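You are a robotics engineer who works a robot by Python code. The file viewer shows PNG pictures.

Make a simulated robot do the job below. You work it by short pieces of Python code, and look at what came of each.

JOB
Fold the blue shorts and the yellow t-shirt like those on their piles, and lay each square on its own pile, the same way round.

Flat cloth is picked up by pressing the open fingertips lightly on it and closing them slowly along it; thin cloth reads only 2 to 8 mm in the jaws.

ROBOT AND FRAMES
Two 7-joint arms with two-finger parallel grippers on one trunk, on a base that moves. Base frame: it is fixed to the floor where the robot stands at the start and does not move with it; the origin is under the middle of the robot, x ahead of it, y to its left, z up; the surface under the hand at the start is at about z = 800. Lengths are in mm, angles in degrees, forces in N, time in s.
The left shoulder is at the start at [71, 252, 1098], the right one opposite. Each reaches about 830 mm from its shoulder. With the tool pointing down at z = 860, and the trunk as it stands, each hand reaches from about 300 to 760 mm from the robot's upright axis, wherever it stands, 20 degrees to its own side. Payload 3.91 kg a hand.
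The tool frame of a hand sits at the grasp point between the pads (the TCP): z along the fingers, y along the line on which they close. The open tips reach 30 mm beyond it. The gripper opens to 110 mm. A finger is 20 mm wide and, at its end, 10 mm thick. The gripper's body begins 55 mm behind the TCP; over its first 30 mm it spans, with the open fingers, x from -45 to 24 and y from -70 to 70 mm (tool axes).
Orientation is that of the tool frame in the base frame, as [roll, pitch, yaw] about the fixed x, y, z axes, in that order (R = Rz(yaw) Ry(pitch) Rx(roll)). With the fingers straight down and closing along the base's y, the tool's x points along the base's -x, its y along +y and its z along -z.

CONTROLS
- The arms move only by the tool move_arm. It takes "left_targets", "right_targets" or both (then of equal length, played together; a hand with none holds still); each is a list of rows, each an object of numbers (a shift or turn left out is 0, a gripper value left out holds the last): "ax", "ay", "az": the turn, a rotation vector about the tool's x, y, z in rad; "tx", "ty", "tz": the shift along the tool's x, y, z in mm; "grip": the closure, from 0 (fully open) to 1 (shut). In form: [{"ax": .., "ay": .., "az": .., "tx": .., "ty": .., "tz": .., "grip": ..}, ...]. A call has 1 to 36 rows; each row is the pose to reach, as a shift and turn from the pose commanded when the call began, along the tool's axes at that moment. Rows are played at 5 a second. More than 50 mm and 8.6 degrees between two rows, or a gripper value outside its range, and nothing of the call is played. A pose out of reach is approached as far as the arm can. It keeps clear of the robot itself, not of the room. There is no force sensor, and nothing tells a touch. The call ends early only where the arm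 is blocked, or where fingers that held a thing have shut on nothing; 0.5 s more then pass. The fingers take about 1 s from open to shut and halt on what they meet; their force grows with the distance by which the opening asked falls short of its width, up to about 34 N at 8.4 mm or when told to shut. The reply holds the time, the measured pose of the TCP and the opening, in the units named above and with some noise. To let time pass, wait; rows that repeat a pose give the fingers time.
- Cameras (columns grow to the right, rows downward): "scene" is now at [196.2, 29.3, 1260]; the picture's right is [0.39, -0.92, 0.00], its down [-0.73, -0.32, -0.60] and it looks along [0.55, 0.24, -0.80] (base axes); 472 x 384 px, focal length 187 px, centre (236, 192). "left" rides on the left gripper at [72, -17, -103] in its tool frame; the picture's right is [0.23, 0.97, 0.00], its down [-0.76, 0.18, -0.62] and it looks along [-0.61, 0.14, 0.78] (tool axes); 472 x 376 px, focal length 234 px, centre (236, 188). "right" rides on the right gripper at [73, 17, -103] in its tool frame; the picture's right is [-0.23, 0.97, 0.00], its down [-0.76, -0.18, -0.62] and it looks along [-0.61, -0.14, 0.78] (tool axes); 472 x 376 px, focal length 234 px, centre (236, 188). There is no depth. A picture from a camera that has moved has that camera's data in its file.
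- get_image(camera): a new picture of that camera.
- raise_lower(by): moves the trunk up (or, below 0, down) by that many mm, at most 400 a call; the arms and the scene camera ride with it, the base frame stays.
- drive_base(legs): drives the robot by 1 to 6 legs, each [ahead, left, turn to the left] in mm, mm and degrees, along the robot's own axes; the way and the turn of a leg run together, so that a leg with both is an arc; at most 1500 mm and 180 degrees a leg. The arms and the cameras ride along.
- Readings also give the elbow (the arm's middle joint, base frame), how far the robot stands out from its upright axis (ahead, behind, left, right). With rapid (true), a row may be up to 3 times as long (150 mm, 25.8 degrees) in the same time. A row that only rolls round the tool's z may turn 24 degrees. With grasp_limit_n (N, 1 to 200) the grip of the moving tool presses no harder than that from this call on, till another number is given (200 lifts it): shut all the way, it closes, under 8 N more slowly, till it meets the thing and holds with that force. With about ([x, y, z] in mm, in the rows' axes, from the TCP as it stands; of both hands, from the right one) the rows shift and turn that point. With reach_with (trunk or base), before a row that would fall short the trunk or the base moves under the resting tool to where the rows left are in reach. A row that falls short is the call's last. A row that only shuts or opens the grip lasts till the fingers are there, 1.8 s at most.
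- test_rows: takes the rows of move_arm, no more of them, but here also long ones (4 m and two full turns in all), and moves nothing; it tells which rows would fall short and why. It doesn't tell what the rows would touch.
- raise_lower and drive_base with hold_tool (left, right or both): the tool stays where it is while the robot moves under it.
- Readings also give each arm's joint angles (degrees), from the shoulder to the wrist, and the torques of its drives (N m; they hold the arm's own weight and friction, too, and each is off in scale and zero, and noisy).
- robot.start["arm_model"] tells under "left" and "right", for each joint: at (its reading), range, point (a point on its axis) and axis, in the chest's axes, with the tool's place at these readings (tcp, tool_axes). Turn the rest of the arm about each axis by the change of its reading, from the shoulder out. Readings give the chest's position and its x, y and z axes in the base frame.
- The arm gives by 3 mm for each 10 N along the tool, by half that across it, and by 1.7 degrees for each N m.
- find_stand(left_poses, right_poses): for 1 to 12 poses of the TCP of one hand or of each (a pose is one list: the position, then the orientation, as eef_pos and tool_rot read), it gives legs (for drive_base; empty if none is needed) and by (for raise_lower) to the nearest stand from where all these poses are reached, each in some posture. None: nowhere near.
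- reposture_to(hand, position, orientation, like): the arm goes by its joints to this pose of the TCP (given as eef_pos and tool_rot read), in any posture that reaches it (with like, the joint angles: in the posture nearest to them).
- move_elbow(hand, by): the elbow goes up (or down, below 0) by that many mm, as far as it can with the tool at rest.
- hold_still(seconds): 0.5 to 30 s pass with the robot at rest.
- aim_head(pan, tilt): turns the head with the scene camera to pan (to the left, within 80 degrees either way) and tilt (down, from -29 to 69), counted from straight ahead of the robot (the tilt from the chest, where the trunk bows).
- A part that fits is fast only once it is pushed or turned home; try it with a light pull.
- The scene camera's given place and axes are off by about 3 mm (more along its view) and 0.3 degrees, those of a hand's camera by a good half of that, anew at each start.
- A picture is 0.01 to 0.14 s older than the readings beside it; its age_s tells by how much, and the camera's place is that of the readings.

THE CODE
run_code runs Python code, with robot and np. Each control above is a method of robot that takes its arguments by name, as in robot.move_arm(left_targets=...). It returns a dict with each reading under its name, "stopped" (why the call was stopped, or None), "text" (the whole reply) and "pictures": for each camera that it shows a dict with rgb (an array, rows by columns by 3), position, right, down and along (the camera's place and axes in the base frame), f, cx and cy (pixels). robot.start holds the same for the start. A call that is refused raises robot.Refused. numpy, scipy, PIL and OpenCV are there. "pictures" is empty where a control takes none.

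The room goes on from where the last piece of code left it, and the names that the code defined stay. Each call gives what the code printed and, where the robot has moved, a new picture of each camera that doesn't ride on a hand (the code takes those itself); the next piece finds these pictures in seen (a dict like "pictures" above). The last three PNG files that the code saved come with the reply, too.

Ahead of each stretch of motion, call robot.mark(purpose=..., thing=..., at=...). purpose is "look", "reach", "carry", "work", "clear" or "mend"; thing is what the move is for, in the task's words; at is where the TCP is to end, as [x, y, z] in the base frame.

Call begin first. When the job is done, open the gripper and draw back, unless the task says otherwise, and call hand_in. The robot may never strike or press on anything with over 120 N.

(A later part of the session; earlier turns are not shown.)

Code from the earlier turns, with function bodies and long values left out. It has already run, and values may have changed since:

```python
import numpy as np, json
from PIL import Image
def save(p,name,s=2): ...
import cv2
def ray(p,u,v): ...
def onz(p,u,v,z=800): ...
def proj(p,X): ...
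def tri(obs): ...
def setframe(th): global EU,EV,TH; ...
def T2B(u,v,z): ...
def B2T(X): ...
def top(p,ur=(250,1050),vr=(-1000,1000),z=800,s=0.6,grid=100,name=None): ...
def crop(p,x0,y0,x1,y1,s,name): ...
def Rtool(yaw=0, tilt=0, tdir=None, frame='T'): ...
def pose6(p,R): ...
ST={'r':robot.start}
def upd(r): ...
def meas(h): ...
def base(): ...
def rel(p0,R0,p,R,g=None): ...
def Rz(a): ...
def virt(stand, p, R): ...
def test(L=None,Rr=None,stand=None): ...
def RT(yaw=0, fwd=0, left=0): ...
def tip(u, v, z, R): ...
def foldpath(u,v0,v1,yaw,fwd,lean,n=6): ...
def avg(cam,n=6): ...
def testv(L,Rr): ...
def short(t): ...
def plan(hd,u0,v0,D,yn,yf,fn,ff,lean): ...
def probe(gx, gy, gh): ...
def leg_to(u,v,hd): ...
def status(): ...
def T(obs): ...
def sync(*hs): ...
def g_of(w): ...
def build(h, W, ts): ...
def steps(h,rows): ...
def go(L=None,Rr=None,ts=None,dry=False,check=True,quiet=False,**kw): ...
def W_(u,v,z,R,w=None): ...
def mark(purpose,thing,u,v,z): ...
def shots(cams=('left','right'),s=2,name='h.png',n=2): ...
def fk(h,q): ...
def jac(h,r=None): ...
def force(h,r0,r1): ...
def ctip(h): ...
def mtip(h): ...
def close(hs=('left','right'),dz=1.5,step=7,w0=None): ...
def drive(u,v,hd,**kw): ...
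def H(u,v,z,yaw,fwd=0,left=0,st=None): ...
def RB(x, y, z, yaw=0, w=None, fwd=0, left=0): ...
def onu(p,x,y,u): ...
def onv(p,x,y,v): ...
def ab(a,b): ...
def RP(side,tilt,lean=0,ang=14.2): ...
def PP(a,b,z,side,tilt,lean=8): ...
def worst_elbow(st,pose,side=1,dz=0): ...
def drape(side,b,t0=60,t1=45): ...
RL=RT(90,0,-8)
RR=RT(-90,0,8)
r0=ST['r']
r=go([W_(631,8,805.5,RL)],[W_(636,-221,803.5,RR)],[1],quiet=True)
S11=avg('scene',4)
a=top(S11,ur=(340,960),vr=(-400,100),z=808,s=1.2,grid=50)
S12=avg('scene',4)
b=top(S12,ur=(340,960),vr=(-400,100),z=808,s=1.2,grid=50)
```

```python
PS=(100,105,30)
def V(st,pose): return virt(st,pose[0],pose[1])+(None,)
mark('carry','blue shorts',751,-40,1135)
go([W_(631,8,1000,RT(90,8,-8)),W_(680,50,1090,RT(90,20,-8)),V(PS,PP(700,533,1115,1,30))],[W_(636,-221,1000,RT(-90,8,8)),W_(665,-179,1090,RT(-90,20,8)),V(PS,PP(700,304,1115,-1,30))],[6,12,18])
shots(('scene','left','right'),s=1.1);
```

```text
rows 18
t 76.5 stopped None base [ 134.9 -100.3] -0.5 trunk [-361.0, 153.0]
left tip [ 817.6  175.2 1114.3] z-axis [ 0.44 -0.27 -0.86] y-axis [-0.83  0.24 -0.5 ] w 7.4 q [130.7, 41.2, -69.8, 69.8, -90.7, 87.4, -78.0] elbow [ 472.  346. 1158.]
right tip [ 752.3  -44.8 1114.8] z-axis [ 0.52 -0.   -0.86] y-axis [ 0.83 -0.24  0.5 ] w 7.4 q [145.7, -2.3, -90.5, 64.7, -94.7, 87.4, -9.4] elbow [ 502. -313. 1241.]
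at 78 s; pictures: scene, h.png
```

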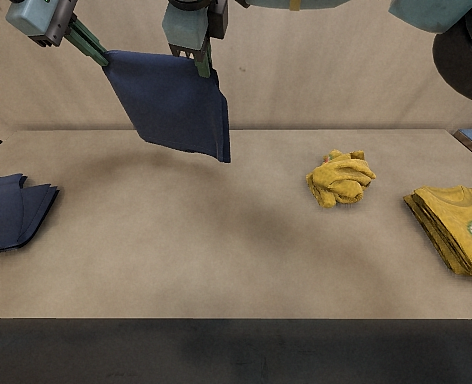

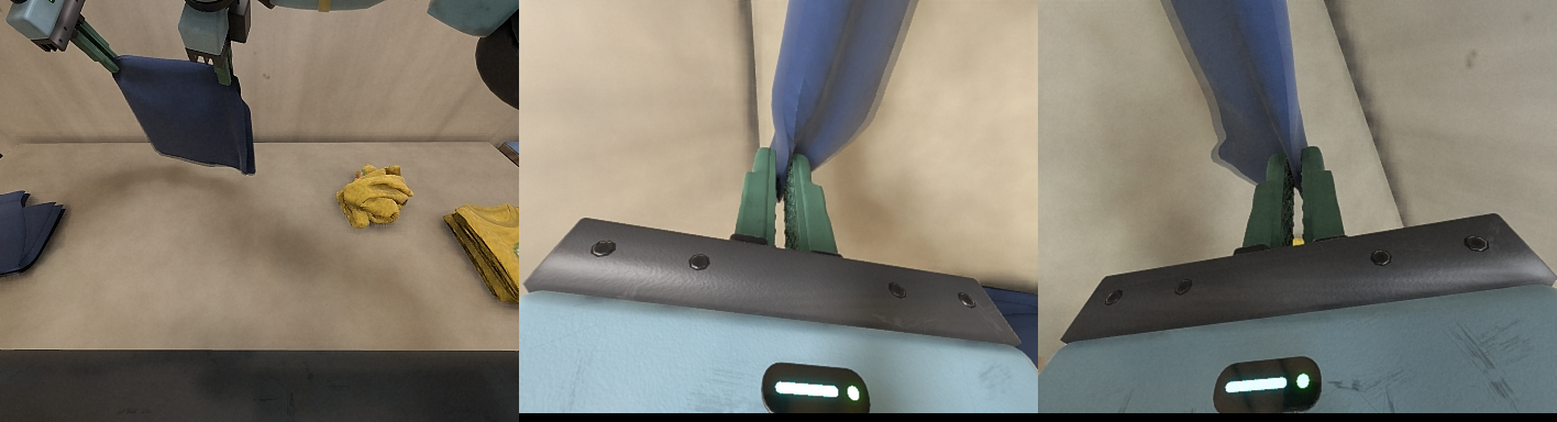

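```python
S13=avg('scene',6)
mark('carry','blue shorts',604,466,1140)
drive(*PS)
r=upd(robot.aim_head(pan=14,tilt=45))
S14=avg('scene',4);save(S14,'a.png')
top(S14,ur=(380,900),vr=(300,850),z=835,s=1.4,grid=50,name='b.png');
```

```text
t 82.5 stopped None base [ 97.3 104.4] 29.3 trunk [-362.0, 152.0]
left tip [ 557.1  682.8 1114.7] z-axis [ 0.51 -0.02 -0.86] y-axis [-0.84 -0.2  -0.5 ] w 7.4 q [130.7, 41.2, -69.8, 69.8, -90.7, 87.3, -78.1] elbow [ 172.  660. 1158.]
right tip [ 610.4  459.4 1114.8] z-axis [ 0.45  0.25 -0.86] y-axis [0.84 0.2  0.5 ] w 7.1 q [145.6, -2.3, -90.5, 64.6, -94.7, 87.4, -9.4] elbow [ 526.  103. 1241.]
at 85 s; pictures: scene, a.png, b.png
```

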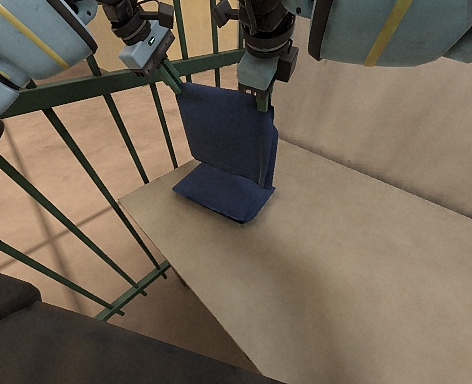

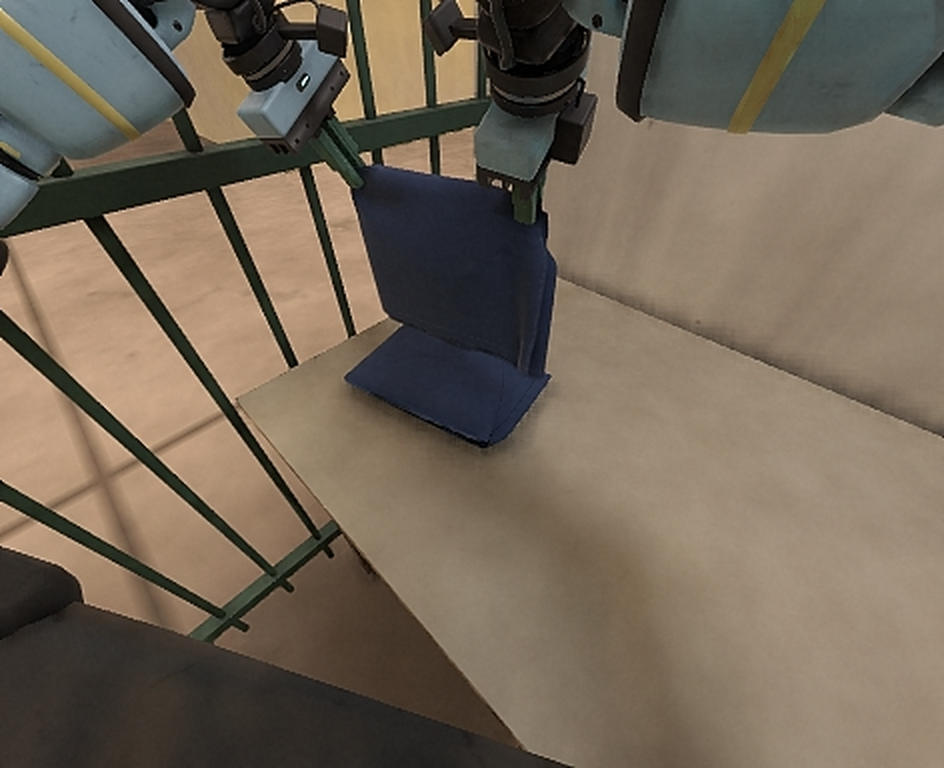

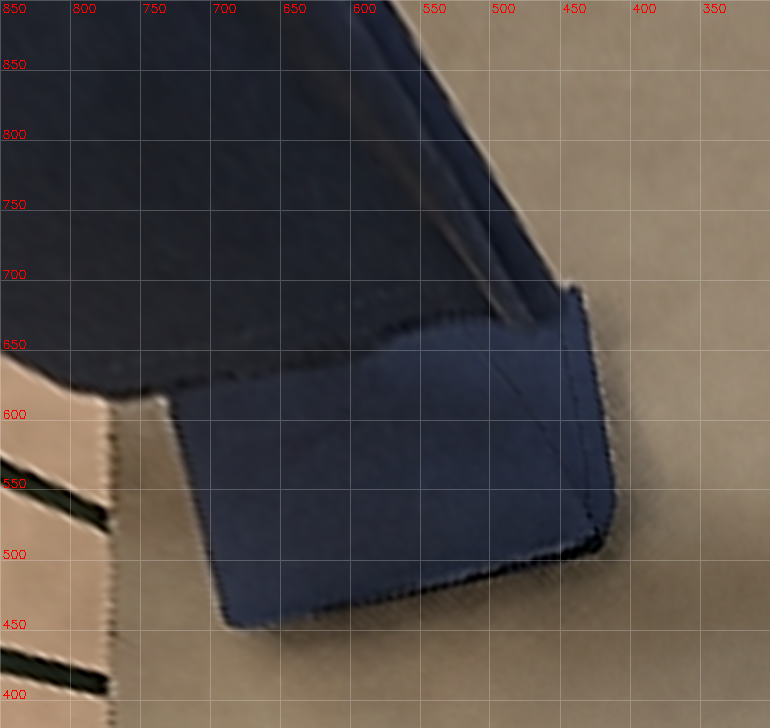

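```python
def bright(p,g=0.55):
    q=dict(p);q['rgb']=(255*(p['rgb']/255.)**g).astype(np.uint8);return q
S14=avg('scene',10)
crop(bright(S14),165,70,295,230,7,'a.png')
L5,R6=avg('left',4),avg('right',4)
Image.fromarray(np.hstack([bright(L5,.7)['rgb'],bright(R6,.7)['rgb']])).resize((1510,602),Image.LANCZOS).save('b.png')
```

```text
at 85 s; pictures: a.png, b.png
```

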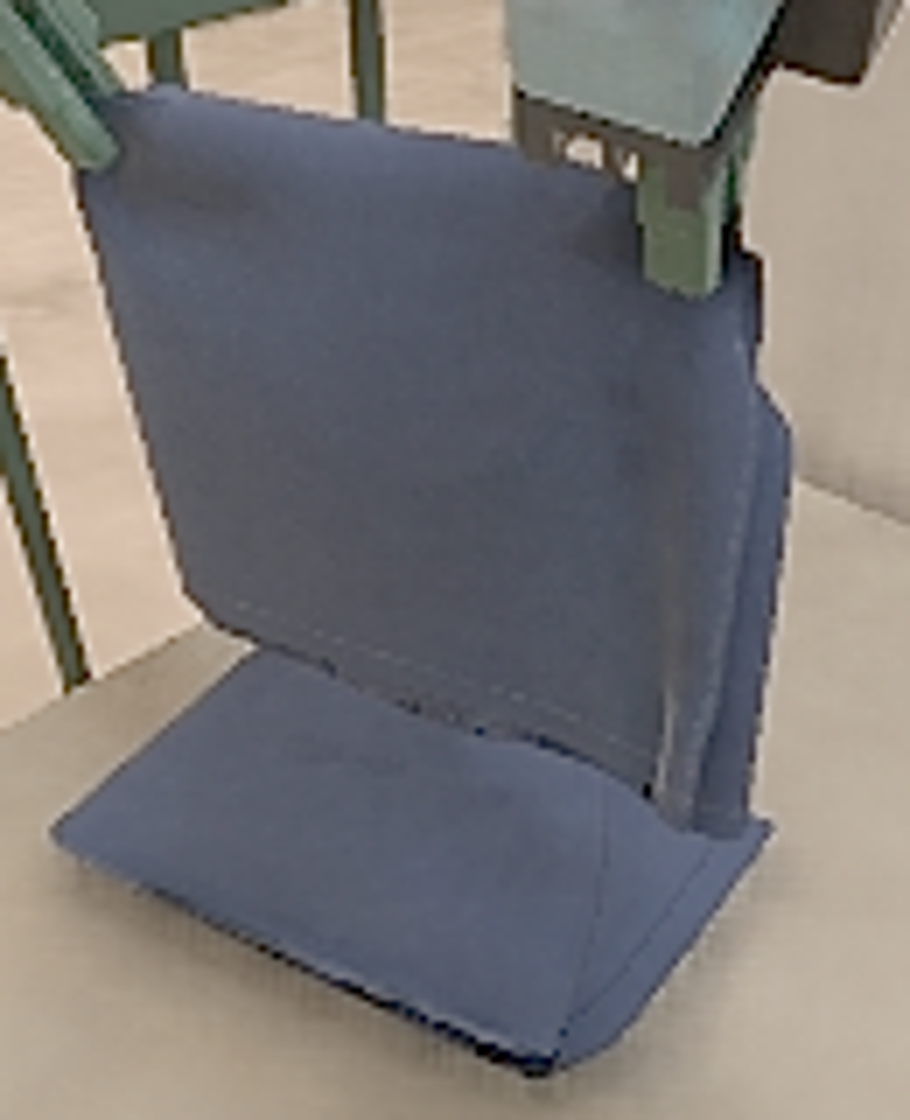

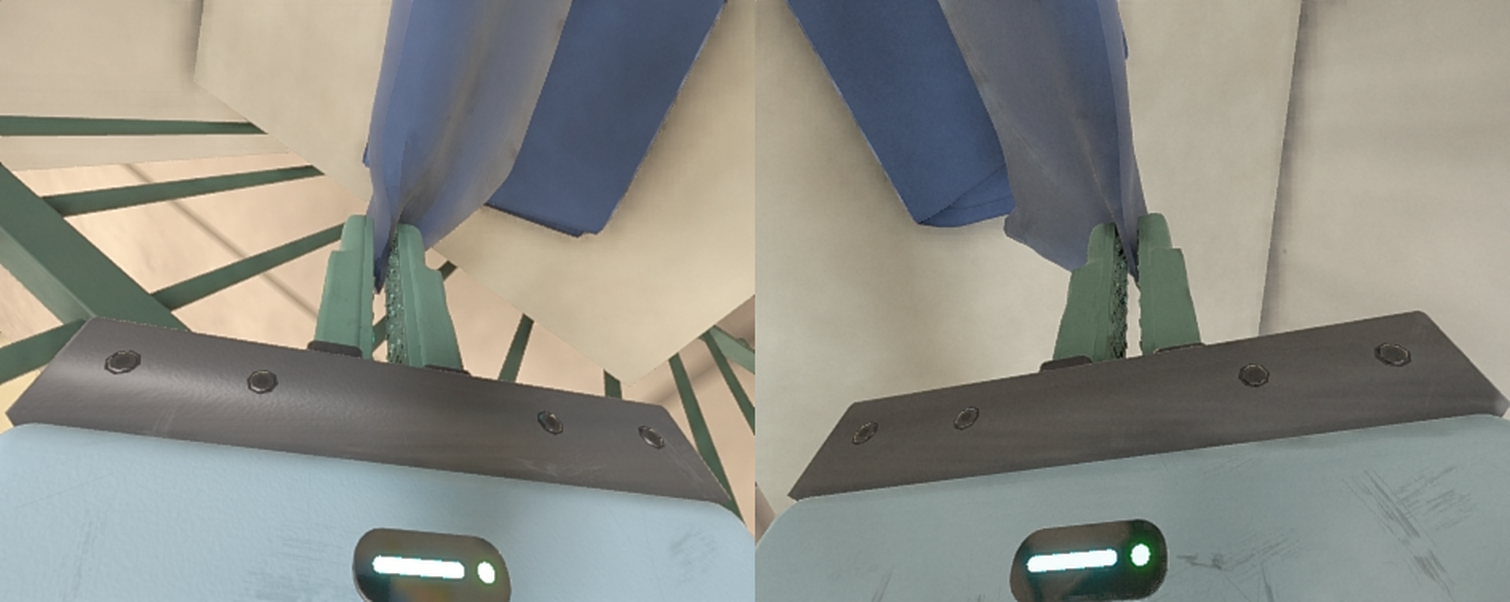

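```python
def both(a,db,z,t,da=-2): return PP(a,536+db,z,1,t),PP(a+da,307+db,z,-1,t)
mark('carry','blue shorts',*ab(765,307),1000)
pts=[both(800,-12,1108,42),both(880,-25,1085,55),both(878,-25,1060,55),both(838,-14,1030,52),both(770,-2,975,48)]
go([p[0] for p in pts],[p[1] for p in pts],[5,11,14,18,24])
S15=avg('scene',6)
crop(bright(S15),150,70,330,240,6,'a.png')
shots(s=1.6);
```

```text
rows 24
t 91.3 stopped None base [ 97.1 104.8] 29.3 trunk [-362.0, 152.0]
left tip [615.4 706.5 974. ] z-axis [ 0.75  0.05 -0.66] y-axis [-0.65 -0.17 -0.75] w 7.1 q [110.1, 46.6, -69.9, 79.2, -103.8, 52.7, -76.8] elbow [ 147.  674. 1064.]
right tip [669.  485.4 975.1] z-axis [ 0.68  0.32 -0.66] y-axis [0.65 0.17 0.74] w 6.9 q [134.4, -2.0, -106.0, 73.5, -120.8, 72.0, 6.2] elbow [ 549.  112. 1171.]
at 92 s; pictures: scene, a.png, h.png
```

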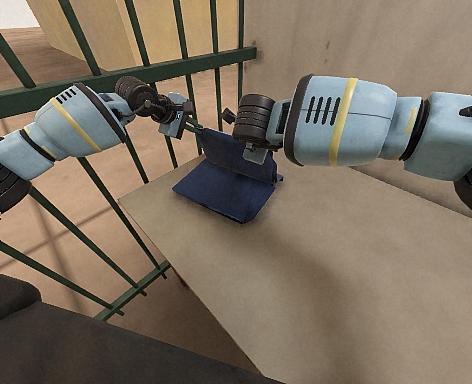

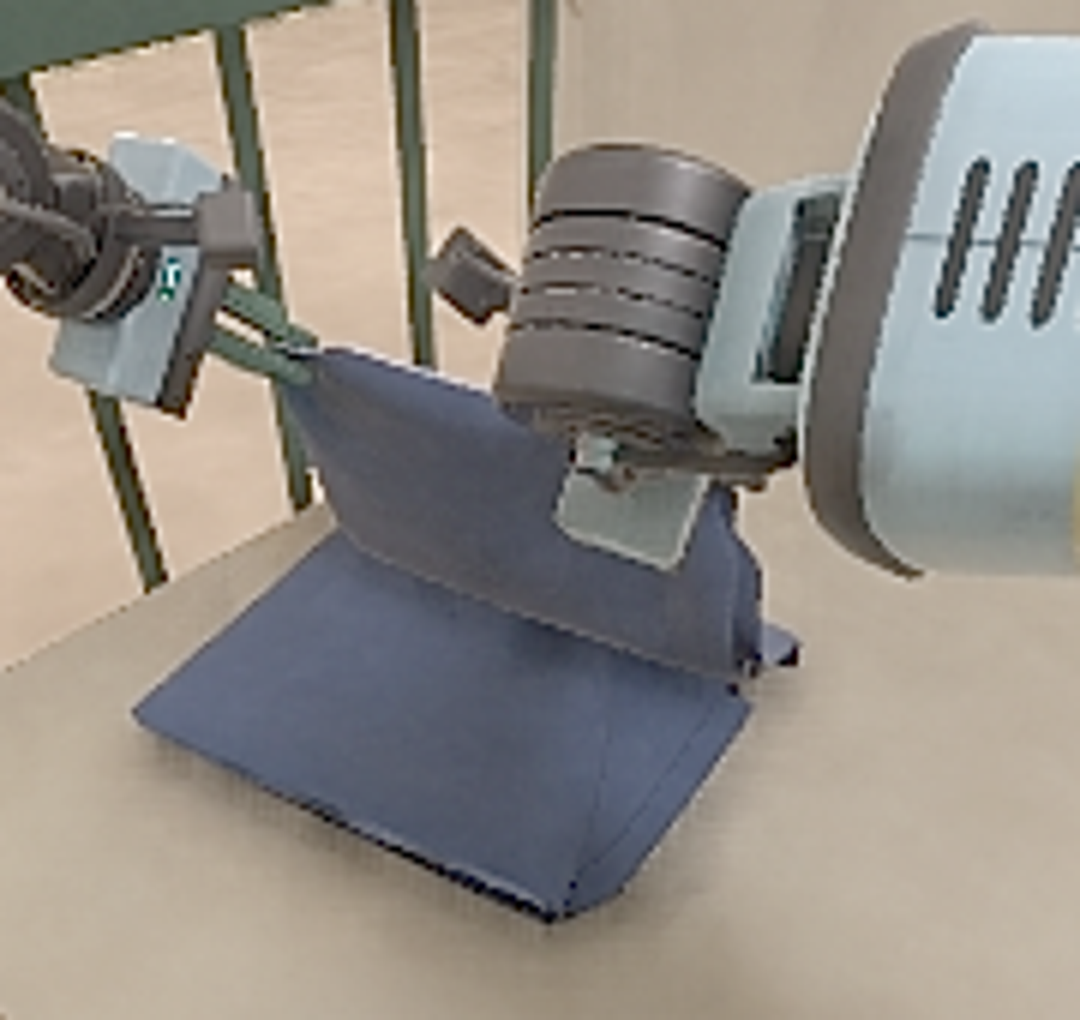

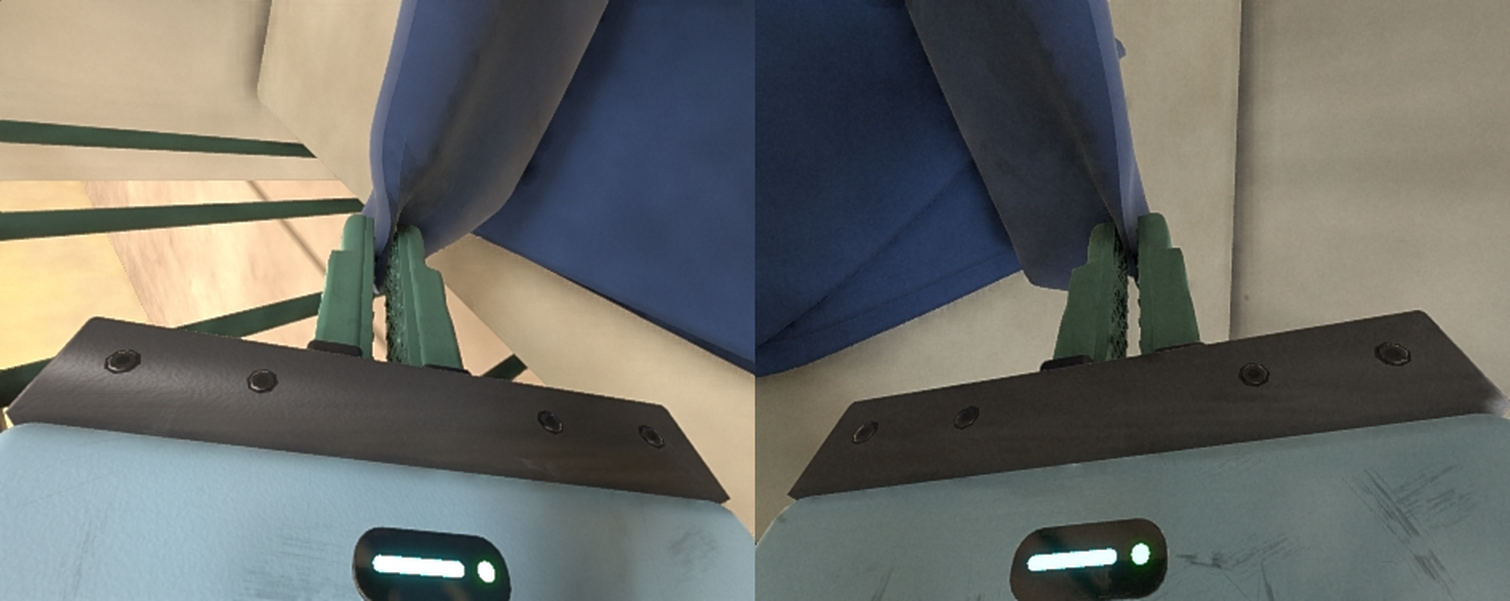

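```python
mark('carry','blue shorts',*ab(612,307),875)
pts=[both(700,0,915,50),both(652,0,872,53),both(636,0,857,55)]
go([p[0] for p in pts],[p[1] for p in pts],[5,9,12])
S16=avg('scene',6)
crop(bright(S16),150,70,330,240,6,'a.png')
L6,R7=shots(s=1.6);
```

```text
rows 12
t 94.5 stopped None base [ 97.1 104.8] 29.3 trunk [-362.0, 152.0]
left tip [485.4 675.1 856.7] z-axis [ 0.82  0.07 -0.57] y-axis [-0.55 -0.14 -0.82] w 7.4 q [87.9, 69.9, -72.0, 109.7, -128.9, 29.6, -54.3] elbow [1.000e+00 6.840e+02 1.031e+03]
right tip [539.  454.5 857. ] z-axis [ 0.75  0.34 -0.57] y-axis [0.56 0.14 0.82] w 6.9 q [126.6, -10.2, -116.4, 93.3, -136.8, 86.0, 37.1] elbow [ 525.  151. 1123.]
at 97 s; pictures: scene, a.png, h.png
```

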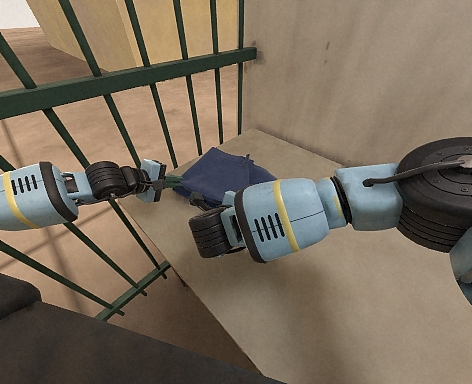

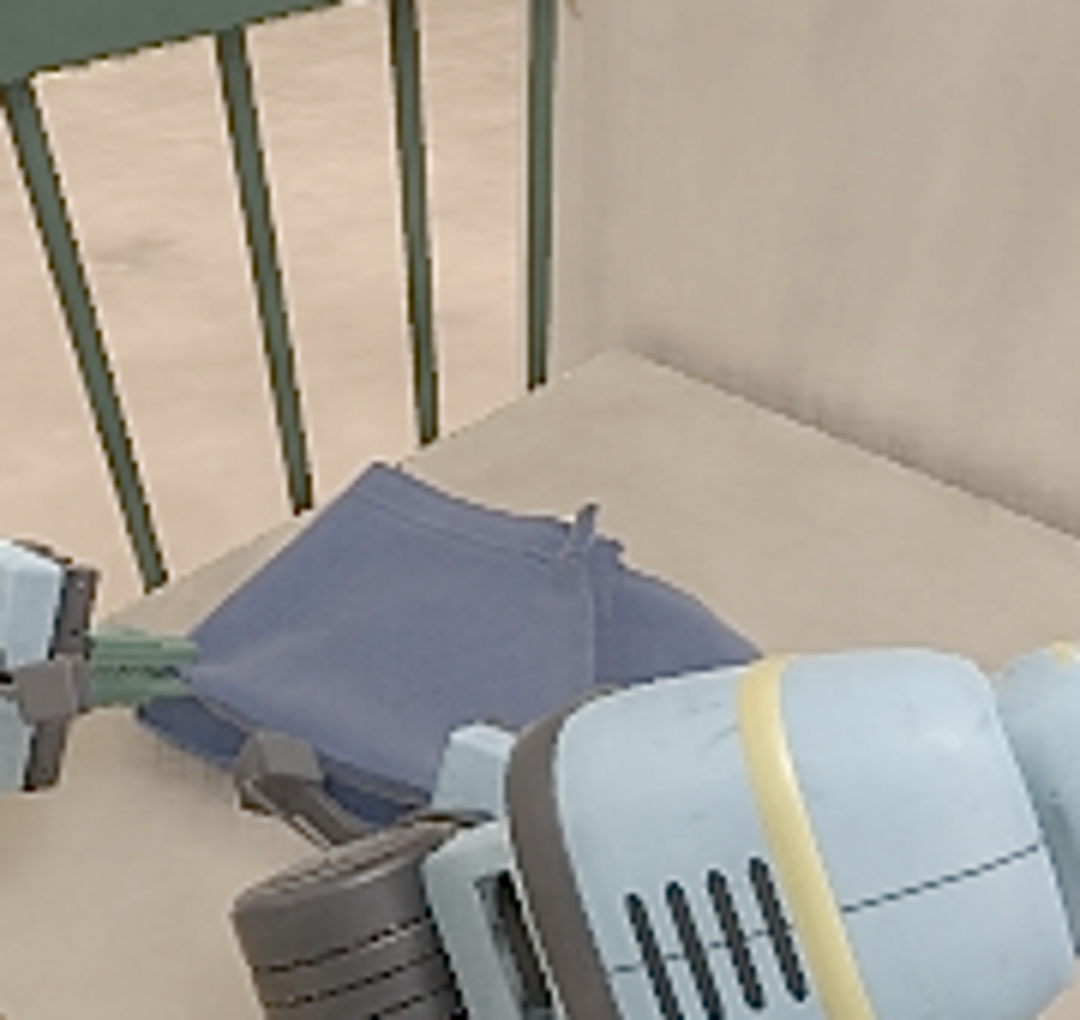

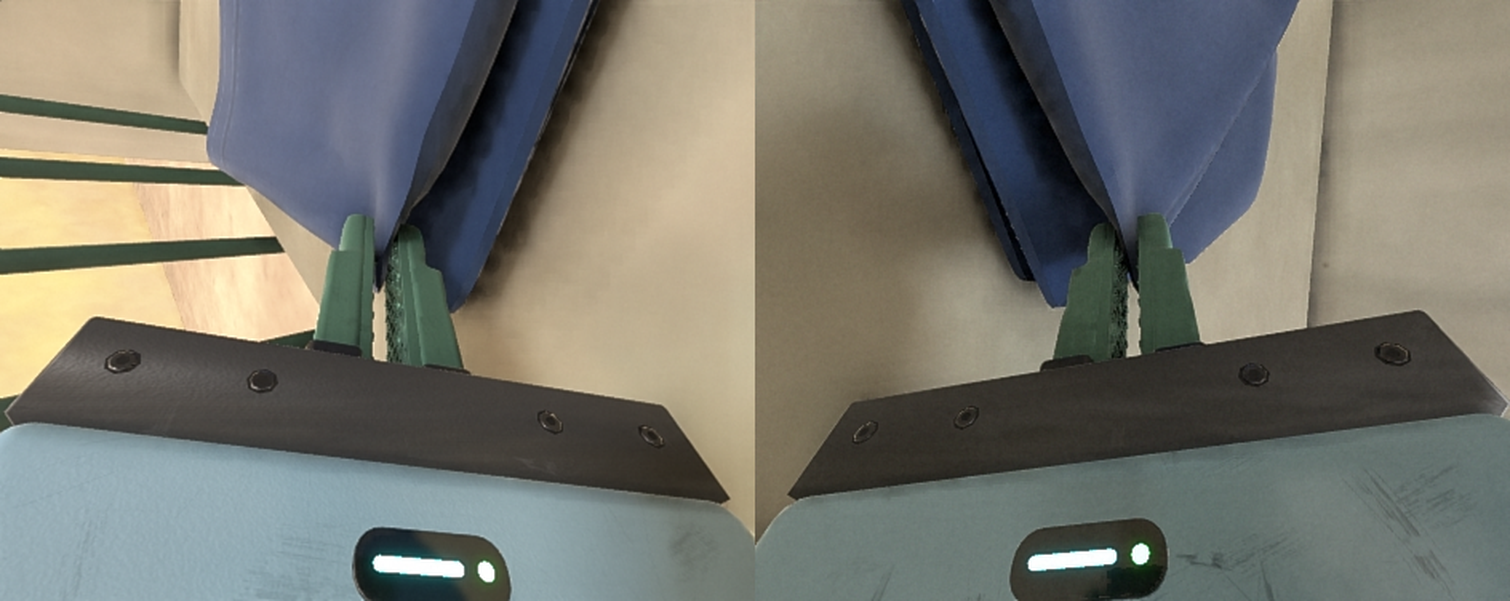

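```python
PILE=[(452,688),(706.5,753.5),(748,570),(690,535),(712,460),(703,436),(530,412),(508,425)]
def overlay(im,pts,ur,vr,s,col=(255,0,0)):
    q=np.array([[(vr[1]-v)*s,(ur[1]-u)*s] for u,v in pts]).round().astype(np.int32)
    cv2.polylines(im,[q],True,col,1);return im
ur=(400,850);vr=(350,830)
ims=[overlay(top(bright(p,.7),ur,vr,z,1.1,50),PILE,ur,vr,1.1) for p,z in ((S16,850),(L6,850),(R7,845))]
Image.fromarray(np.hstack(ims)).save('a.png')
```

```text
at 97 s; pictures: a.png
```

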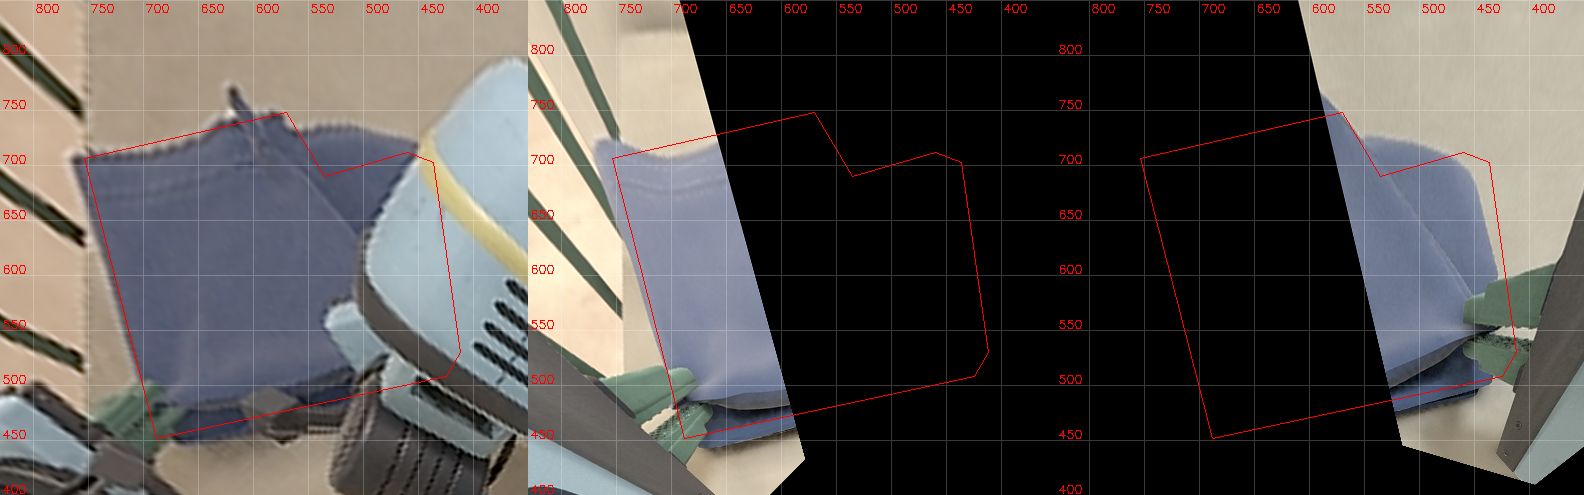

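```python
def bw(a,db,z,t,w): 
    l,r=both(a,db,z,t);return l+(w,),r+(w,)
pts=[bw(627,-6,855,55,None)]
go([p[0] for p in pts],[p[1] for p in pts],[2],quiet=True)
mark('clear','blue shorts',*ab(560,250),960)
pts=[bw(627,-6,860,55,28),bw(627,-6,861,55,28),bw(590,-6,872,52,28),bw(575,-10,900,42,28)]
L=[p[0] for p in pts]+[W_(430,560,960,RP(1,15),50)]
Rr=[p[1] for p in pts]+[W_(600,150,960,RT(-45,10),50)]
go(L,Rr,[2,4,7,10,18])
S17=avg('scene',8)
crop(bright(S17),150,110,330,240,7,'a.png')
Image.fromarray(overlay(top(bright(S17,.7),ur,vr,848,1.6,50),PILE,ur,vr,1.6)).save('b.png')
```

```text
rows 24
t 106.8 stopped None base [ 97.1 104.7] 29.4 trunk [-362.0, 152.0]
left tip [429.3 559.5 960.2] z-axis [ 0.25  0.06 -0.97] y-axis [-0.94 -0.23 -0.26] w 50.1 q [115.3, 53.1, -70.6, 116.0, -96.6, 95.1, -44.0] elbow [ 112.  685. 1089.]
right tip [598.8 150.4 959.7] z-axis [ 0.17 -0.   -0.98] y-axis [0.69 0.71 0.12] w 49.7 q [136.3, 46.4, -94.4, 121.2, -86.2, 92.9, -31.9] elbow [ 604. -154. 1166.]
at 107 s; pictures: scene, a.png, b.png
```

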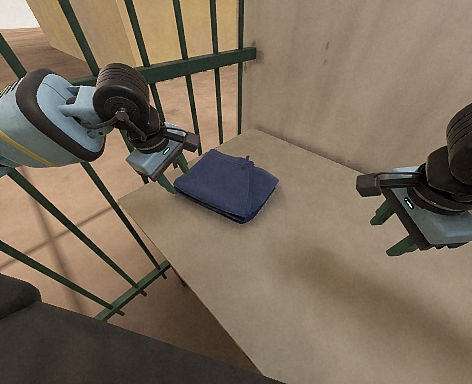

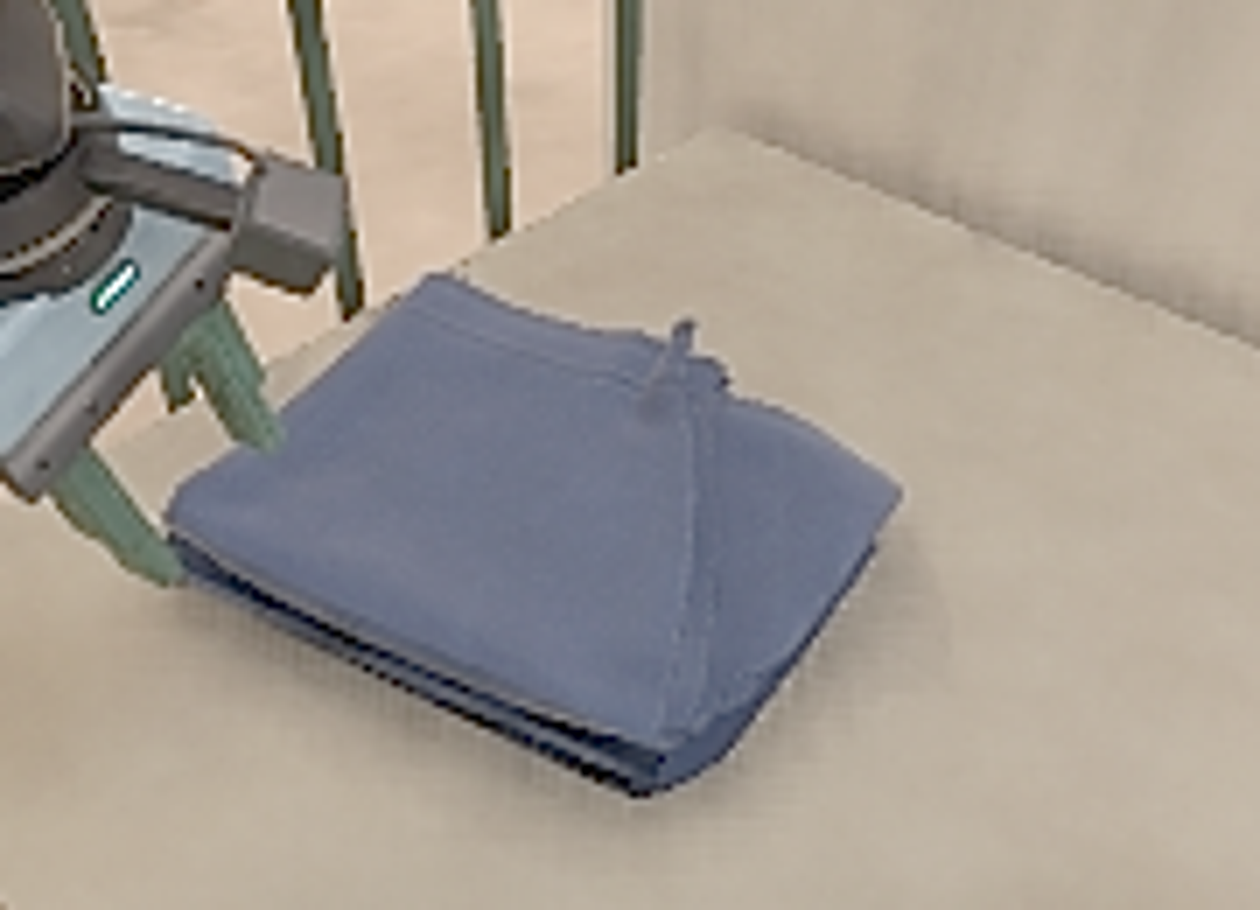

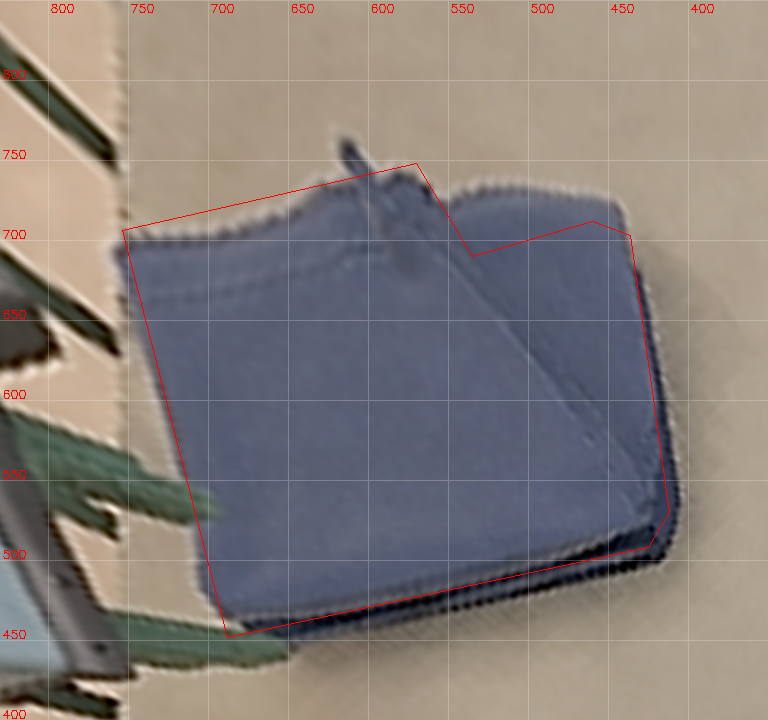

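```python
mark('mend','blue shorts',700,590,930)
RK=RT(18,0); RK=Rz(np.radians(18))@RT(0,32)
go([W_(560,570,945,Rz(np.radians(18))@RT(45,22),36),W_(700,585,900,RK,30)],None,[6,13])
L7,S18=shots(('left','scene'),s=1.6,n=4)
crop(bright(L7,.8),150,40,330,200,6,'a.png')
```

```text
rows 13
t 109.9 stopped None base [ 97.1 104.8] 29.4 trunk [-362.0, 152.0]
left tip [699.6 584.6 899.7] z-axis [ 0.5   0.16 -0.85] y-axis [-0.31  0.95  0.  ] w 29.2 q [115.2, 18.9, -82.6, 61.3, -114.0, 65.8, -146.1] elbow [ 283.  587. 1074.]
right tip [598.6 151.5 959.9] z-axis [ 0.18 -0.   -0.98] y-axis [0.7  0.71 0.12] w 49.7 q [136.3, 46.2, -94.4, 121.1, -86.3, 93.0, -31.6] elbow [ 604. -153. 1166.]
at 110 s; pictures: scene, h.png, a.png
```

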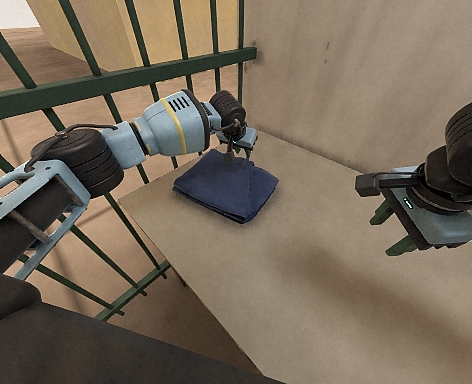

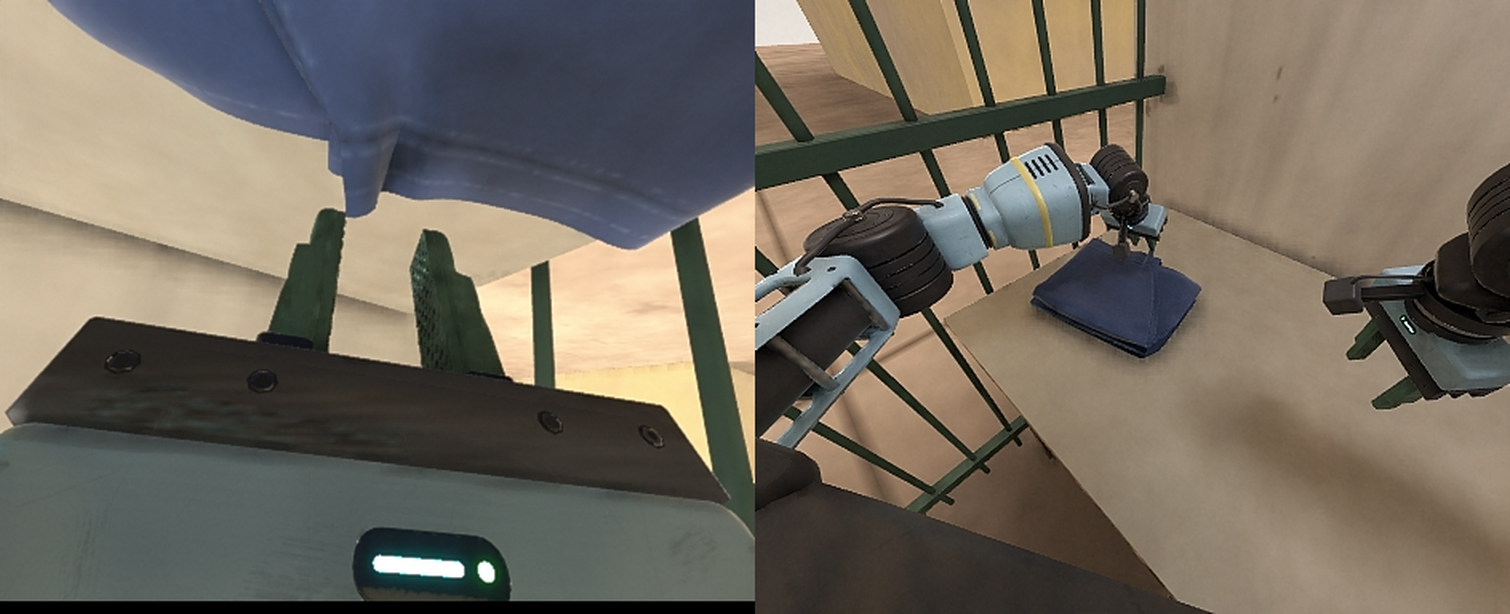

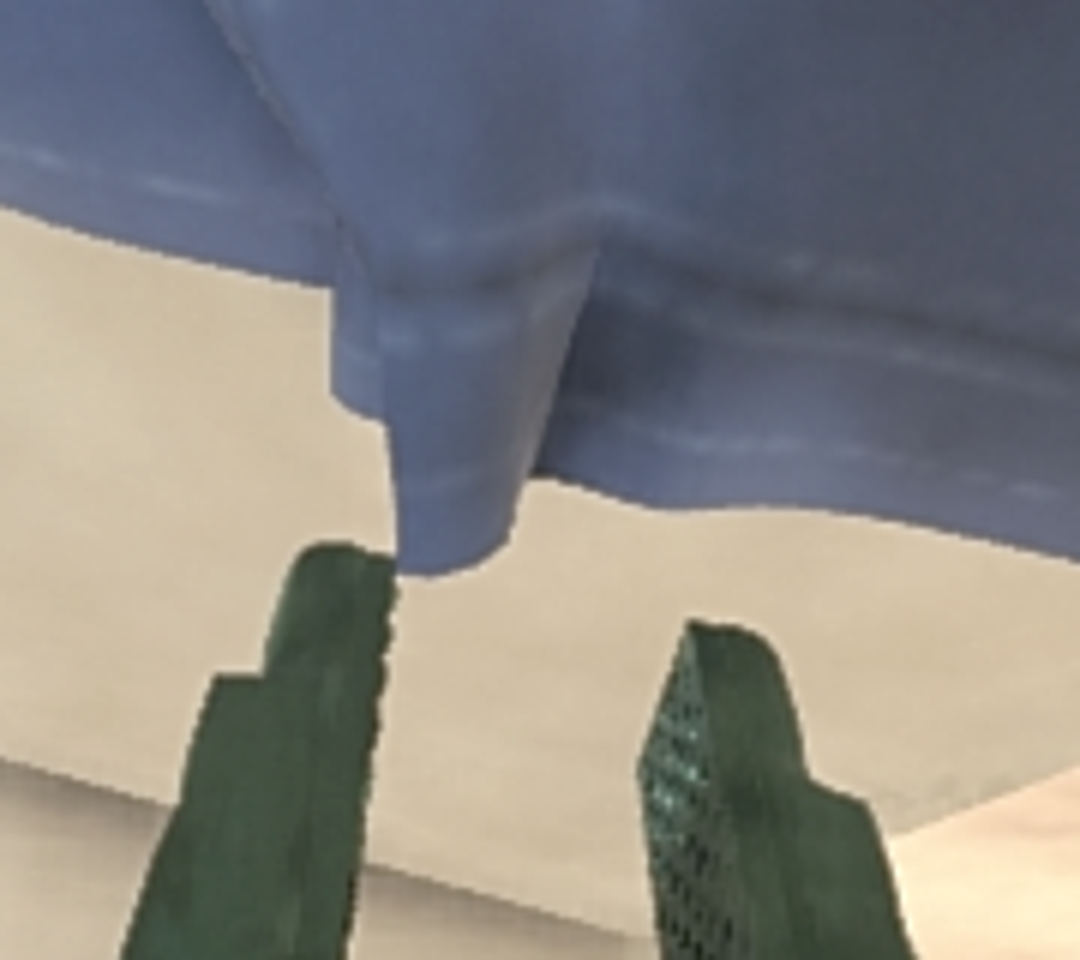

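```python
print(T([(L7,229,134.5),(S17,247.9,155.7)]))
print(T([(L7,249.5,75),(S17,150+650/7,110+392/7)]))
print(T([(L7,397,156),(S17,150+437/7,110+272/7)]))
top(bright(L7,.8),(660,780),(530,660),855,6,20,name='a.png');
```

```text
(array([727.6, 590.1, 874.3]), [array([0. , 2.4]), array([-0. ,  0.5])])
(array([684.4, 578.2, 857.2]), [array([-2.4,  2.9]), array([-0.4,  0.4])])
(array([685.7, 743.7, 855.5]), [array([-1.3,  3.1]), array([-0.2,  0.7])])
at 110 s; pictures: a.png
```

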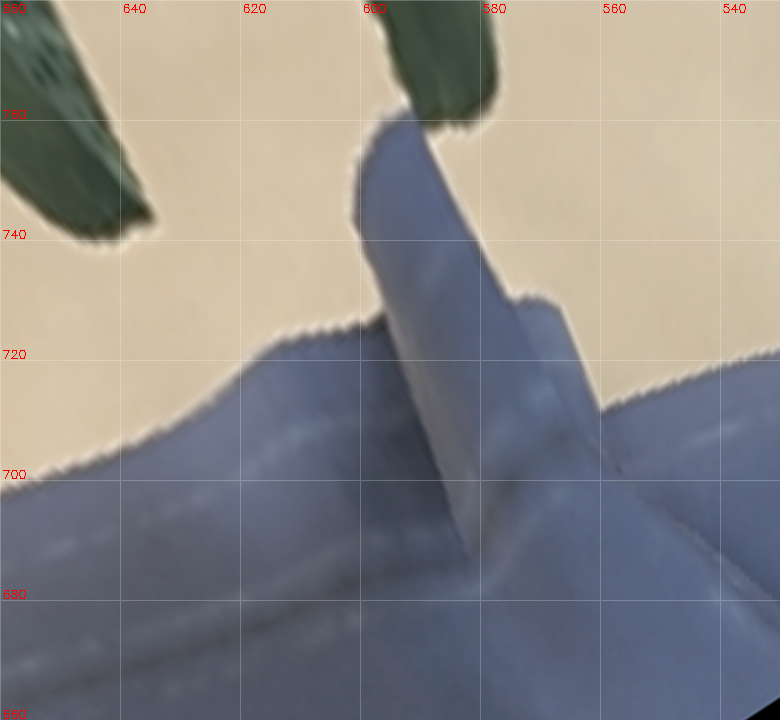

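```python
mark('mend','blue shorts',712,590,878)
r0=ST['r']
r=go([W_(712,591,880,RK,18),W_(712,591,850,RK,18)],None,[3,7],quiet=True)
print((mtip('left')-ctip('left')).round(1),force('left',r0,r).round(1))
a=avg('left',2)
r=go([W_(717,576,850,RK,50)],None,[6],quiet=True)
print((mtip('left')-ctip('left')).round(1),force('left',r0,r).round(1))
b=avg('left',2)
Image.fromarray(np.hstack([bright(a,.7)['rgb'],bright(b,.7)['rgb']])).resize((1510,602),Image.LANCZOS).save('b.png')
```

```text
[-0.2 -0.  -0.6] [-0.2  0.4  1.3]
[-0.3  0.6  0.1] [-1.1  0.8  0.8]
at 113 s; pictures: scene, b.png
```

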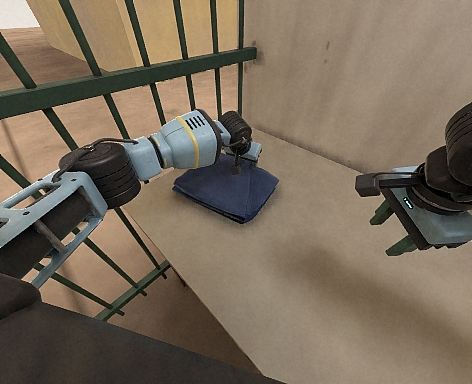

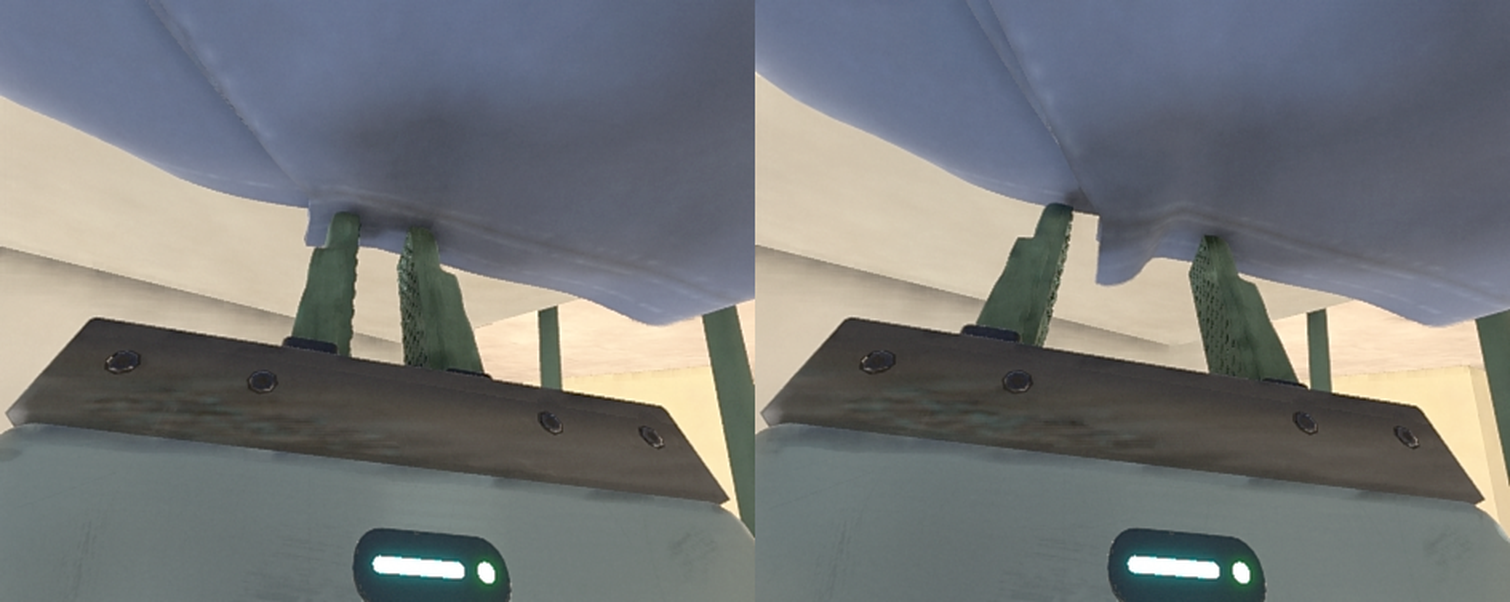

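```python
mark('clear','blue shorts',470,480,1000)
go([W_(706,572,890,RK,50),W_(600,530,950,Rz(np.radians(20))@RT(10,18),55),RB(470,300,960,20,60)],[W_(598,150,960,RT(-45,10),55),W_(600,120,960,RT(-25,5),58),RB(470,-300,960,-20,60)],[3,8,14])
S19=avg('scene',8)
crop(bright(S19),150,110,330,240,7,'a.png')
Image.fromarray(overlay(top(bright(S19,.7),ur,vr,848,1.6,50),PILE,ur,vr,1.6)).save('b.png')
crop(S13,295,135,472,290,7,'c.png')
```

```text
rows 16
t 117.1 stopped None base [ 97.1 104.7] 29.3 trunk [-362.0, 152.0]
left tip [358.9 596.8 959.3] z-axis [ 0. -0. -1.] y-axis [-0.76  0.65 -0.  ] w 59.1 q [119.5, 59.8, -74.7, 112.5, -84.3, 103.7, -106.5] elbow [  74.  692. 1103.]
right tip [653.3  74.6 959.5] z-axis [ 0. -0. -1.] y-axis [-0.17  0.99 -0.  ] w 59.6 q [134.0, 59.3, -92.7, 112.4, -79.9, 95.9, -106.7] elbow [ 584. -224. 1143.]
at 117 s; pictures: scene, a.png, b.png, c.png
```

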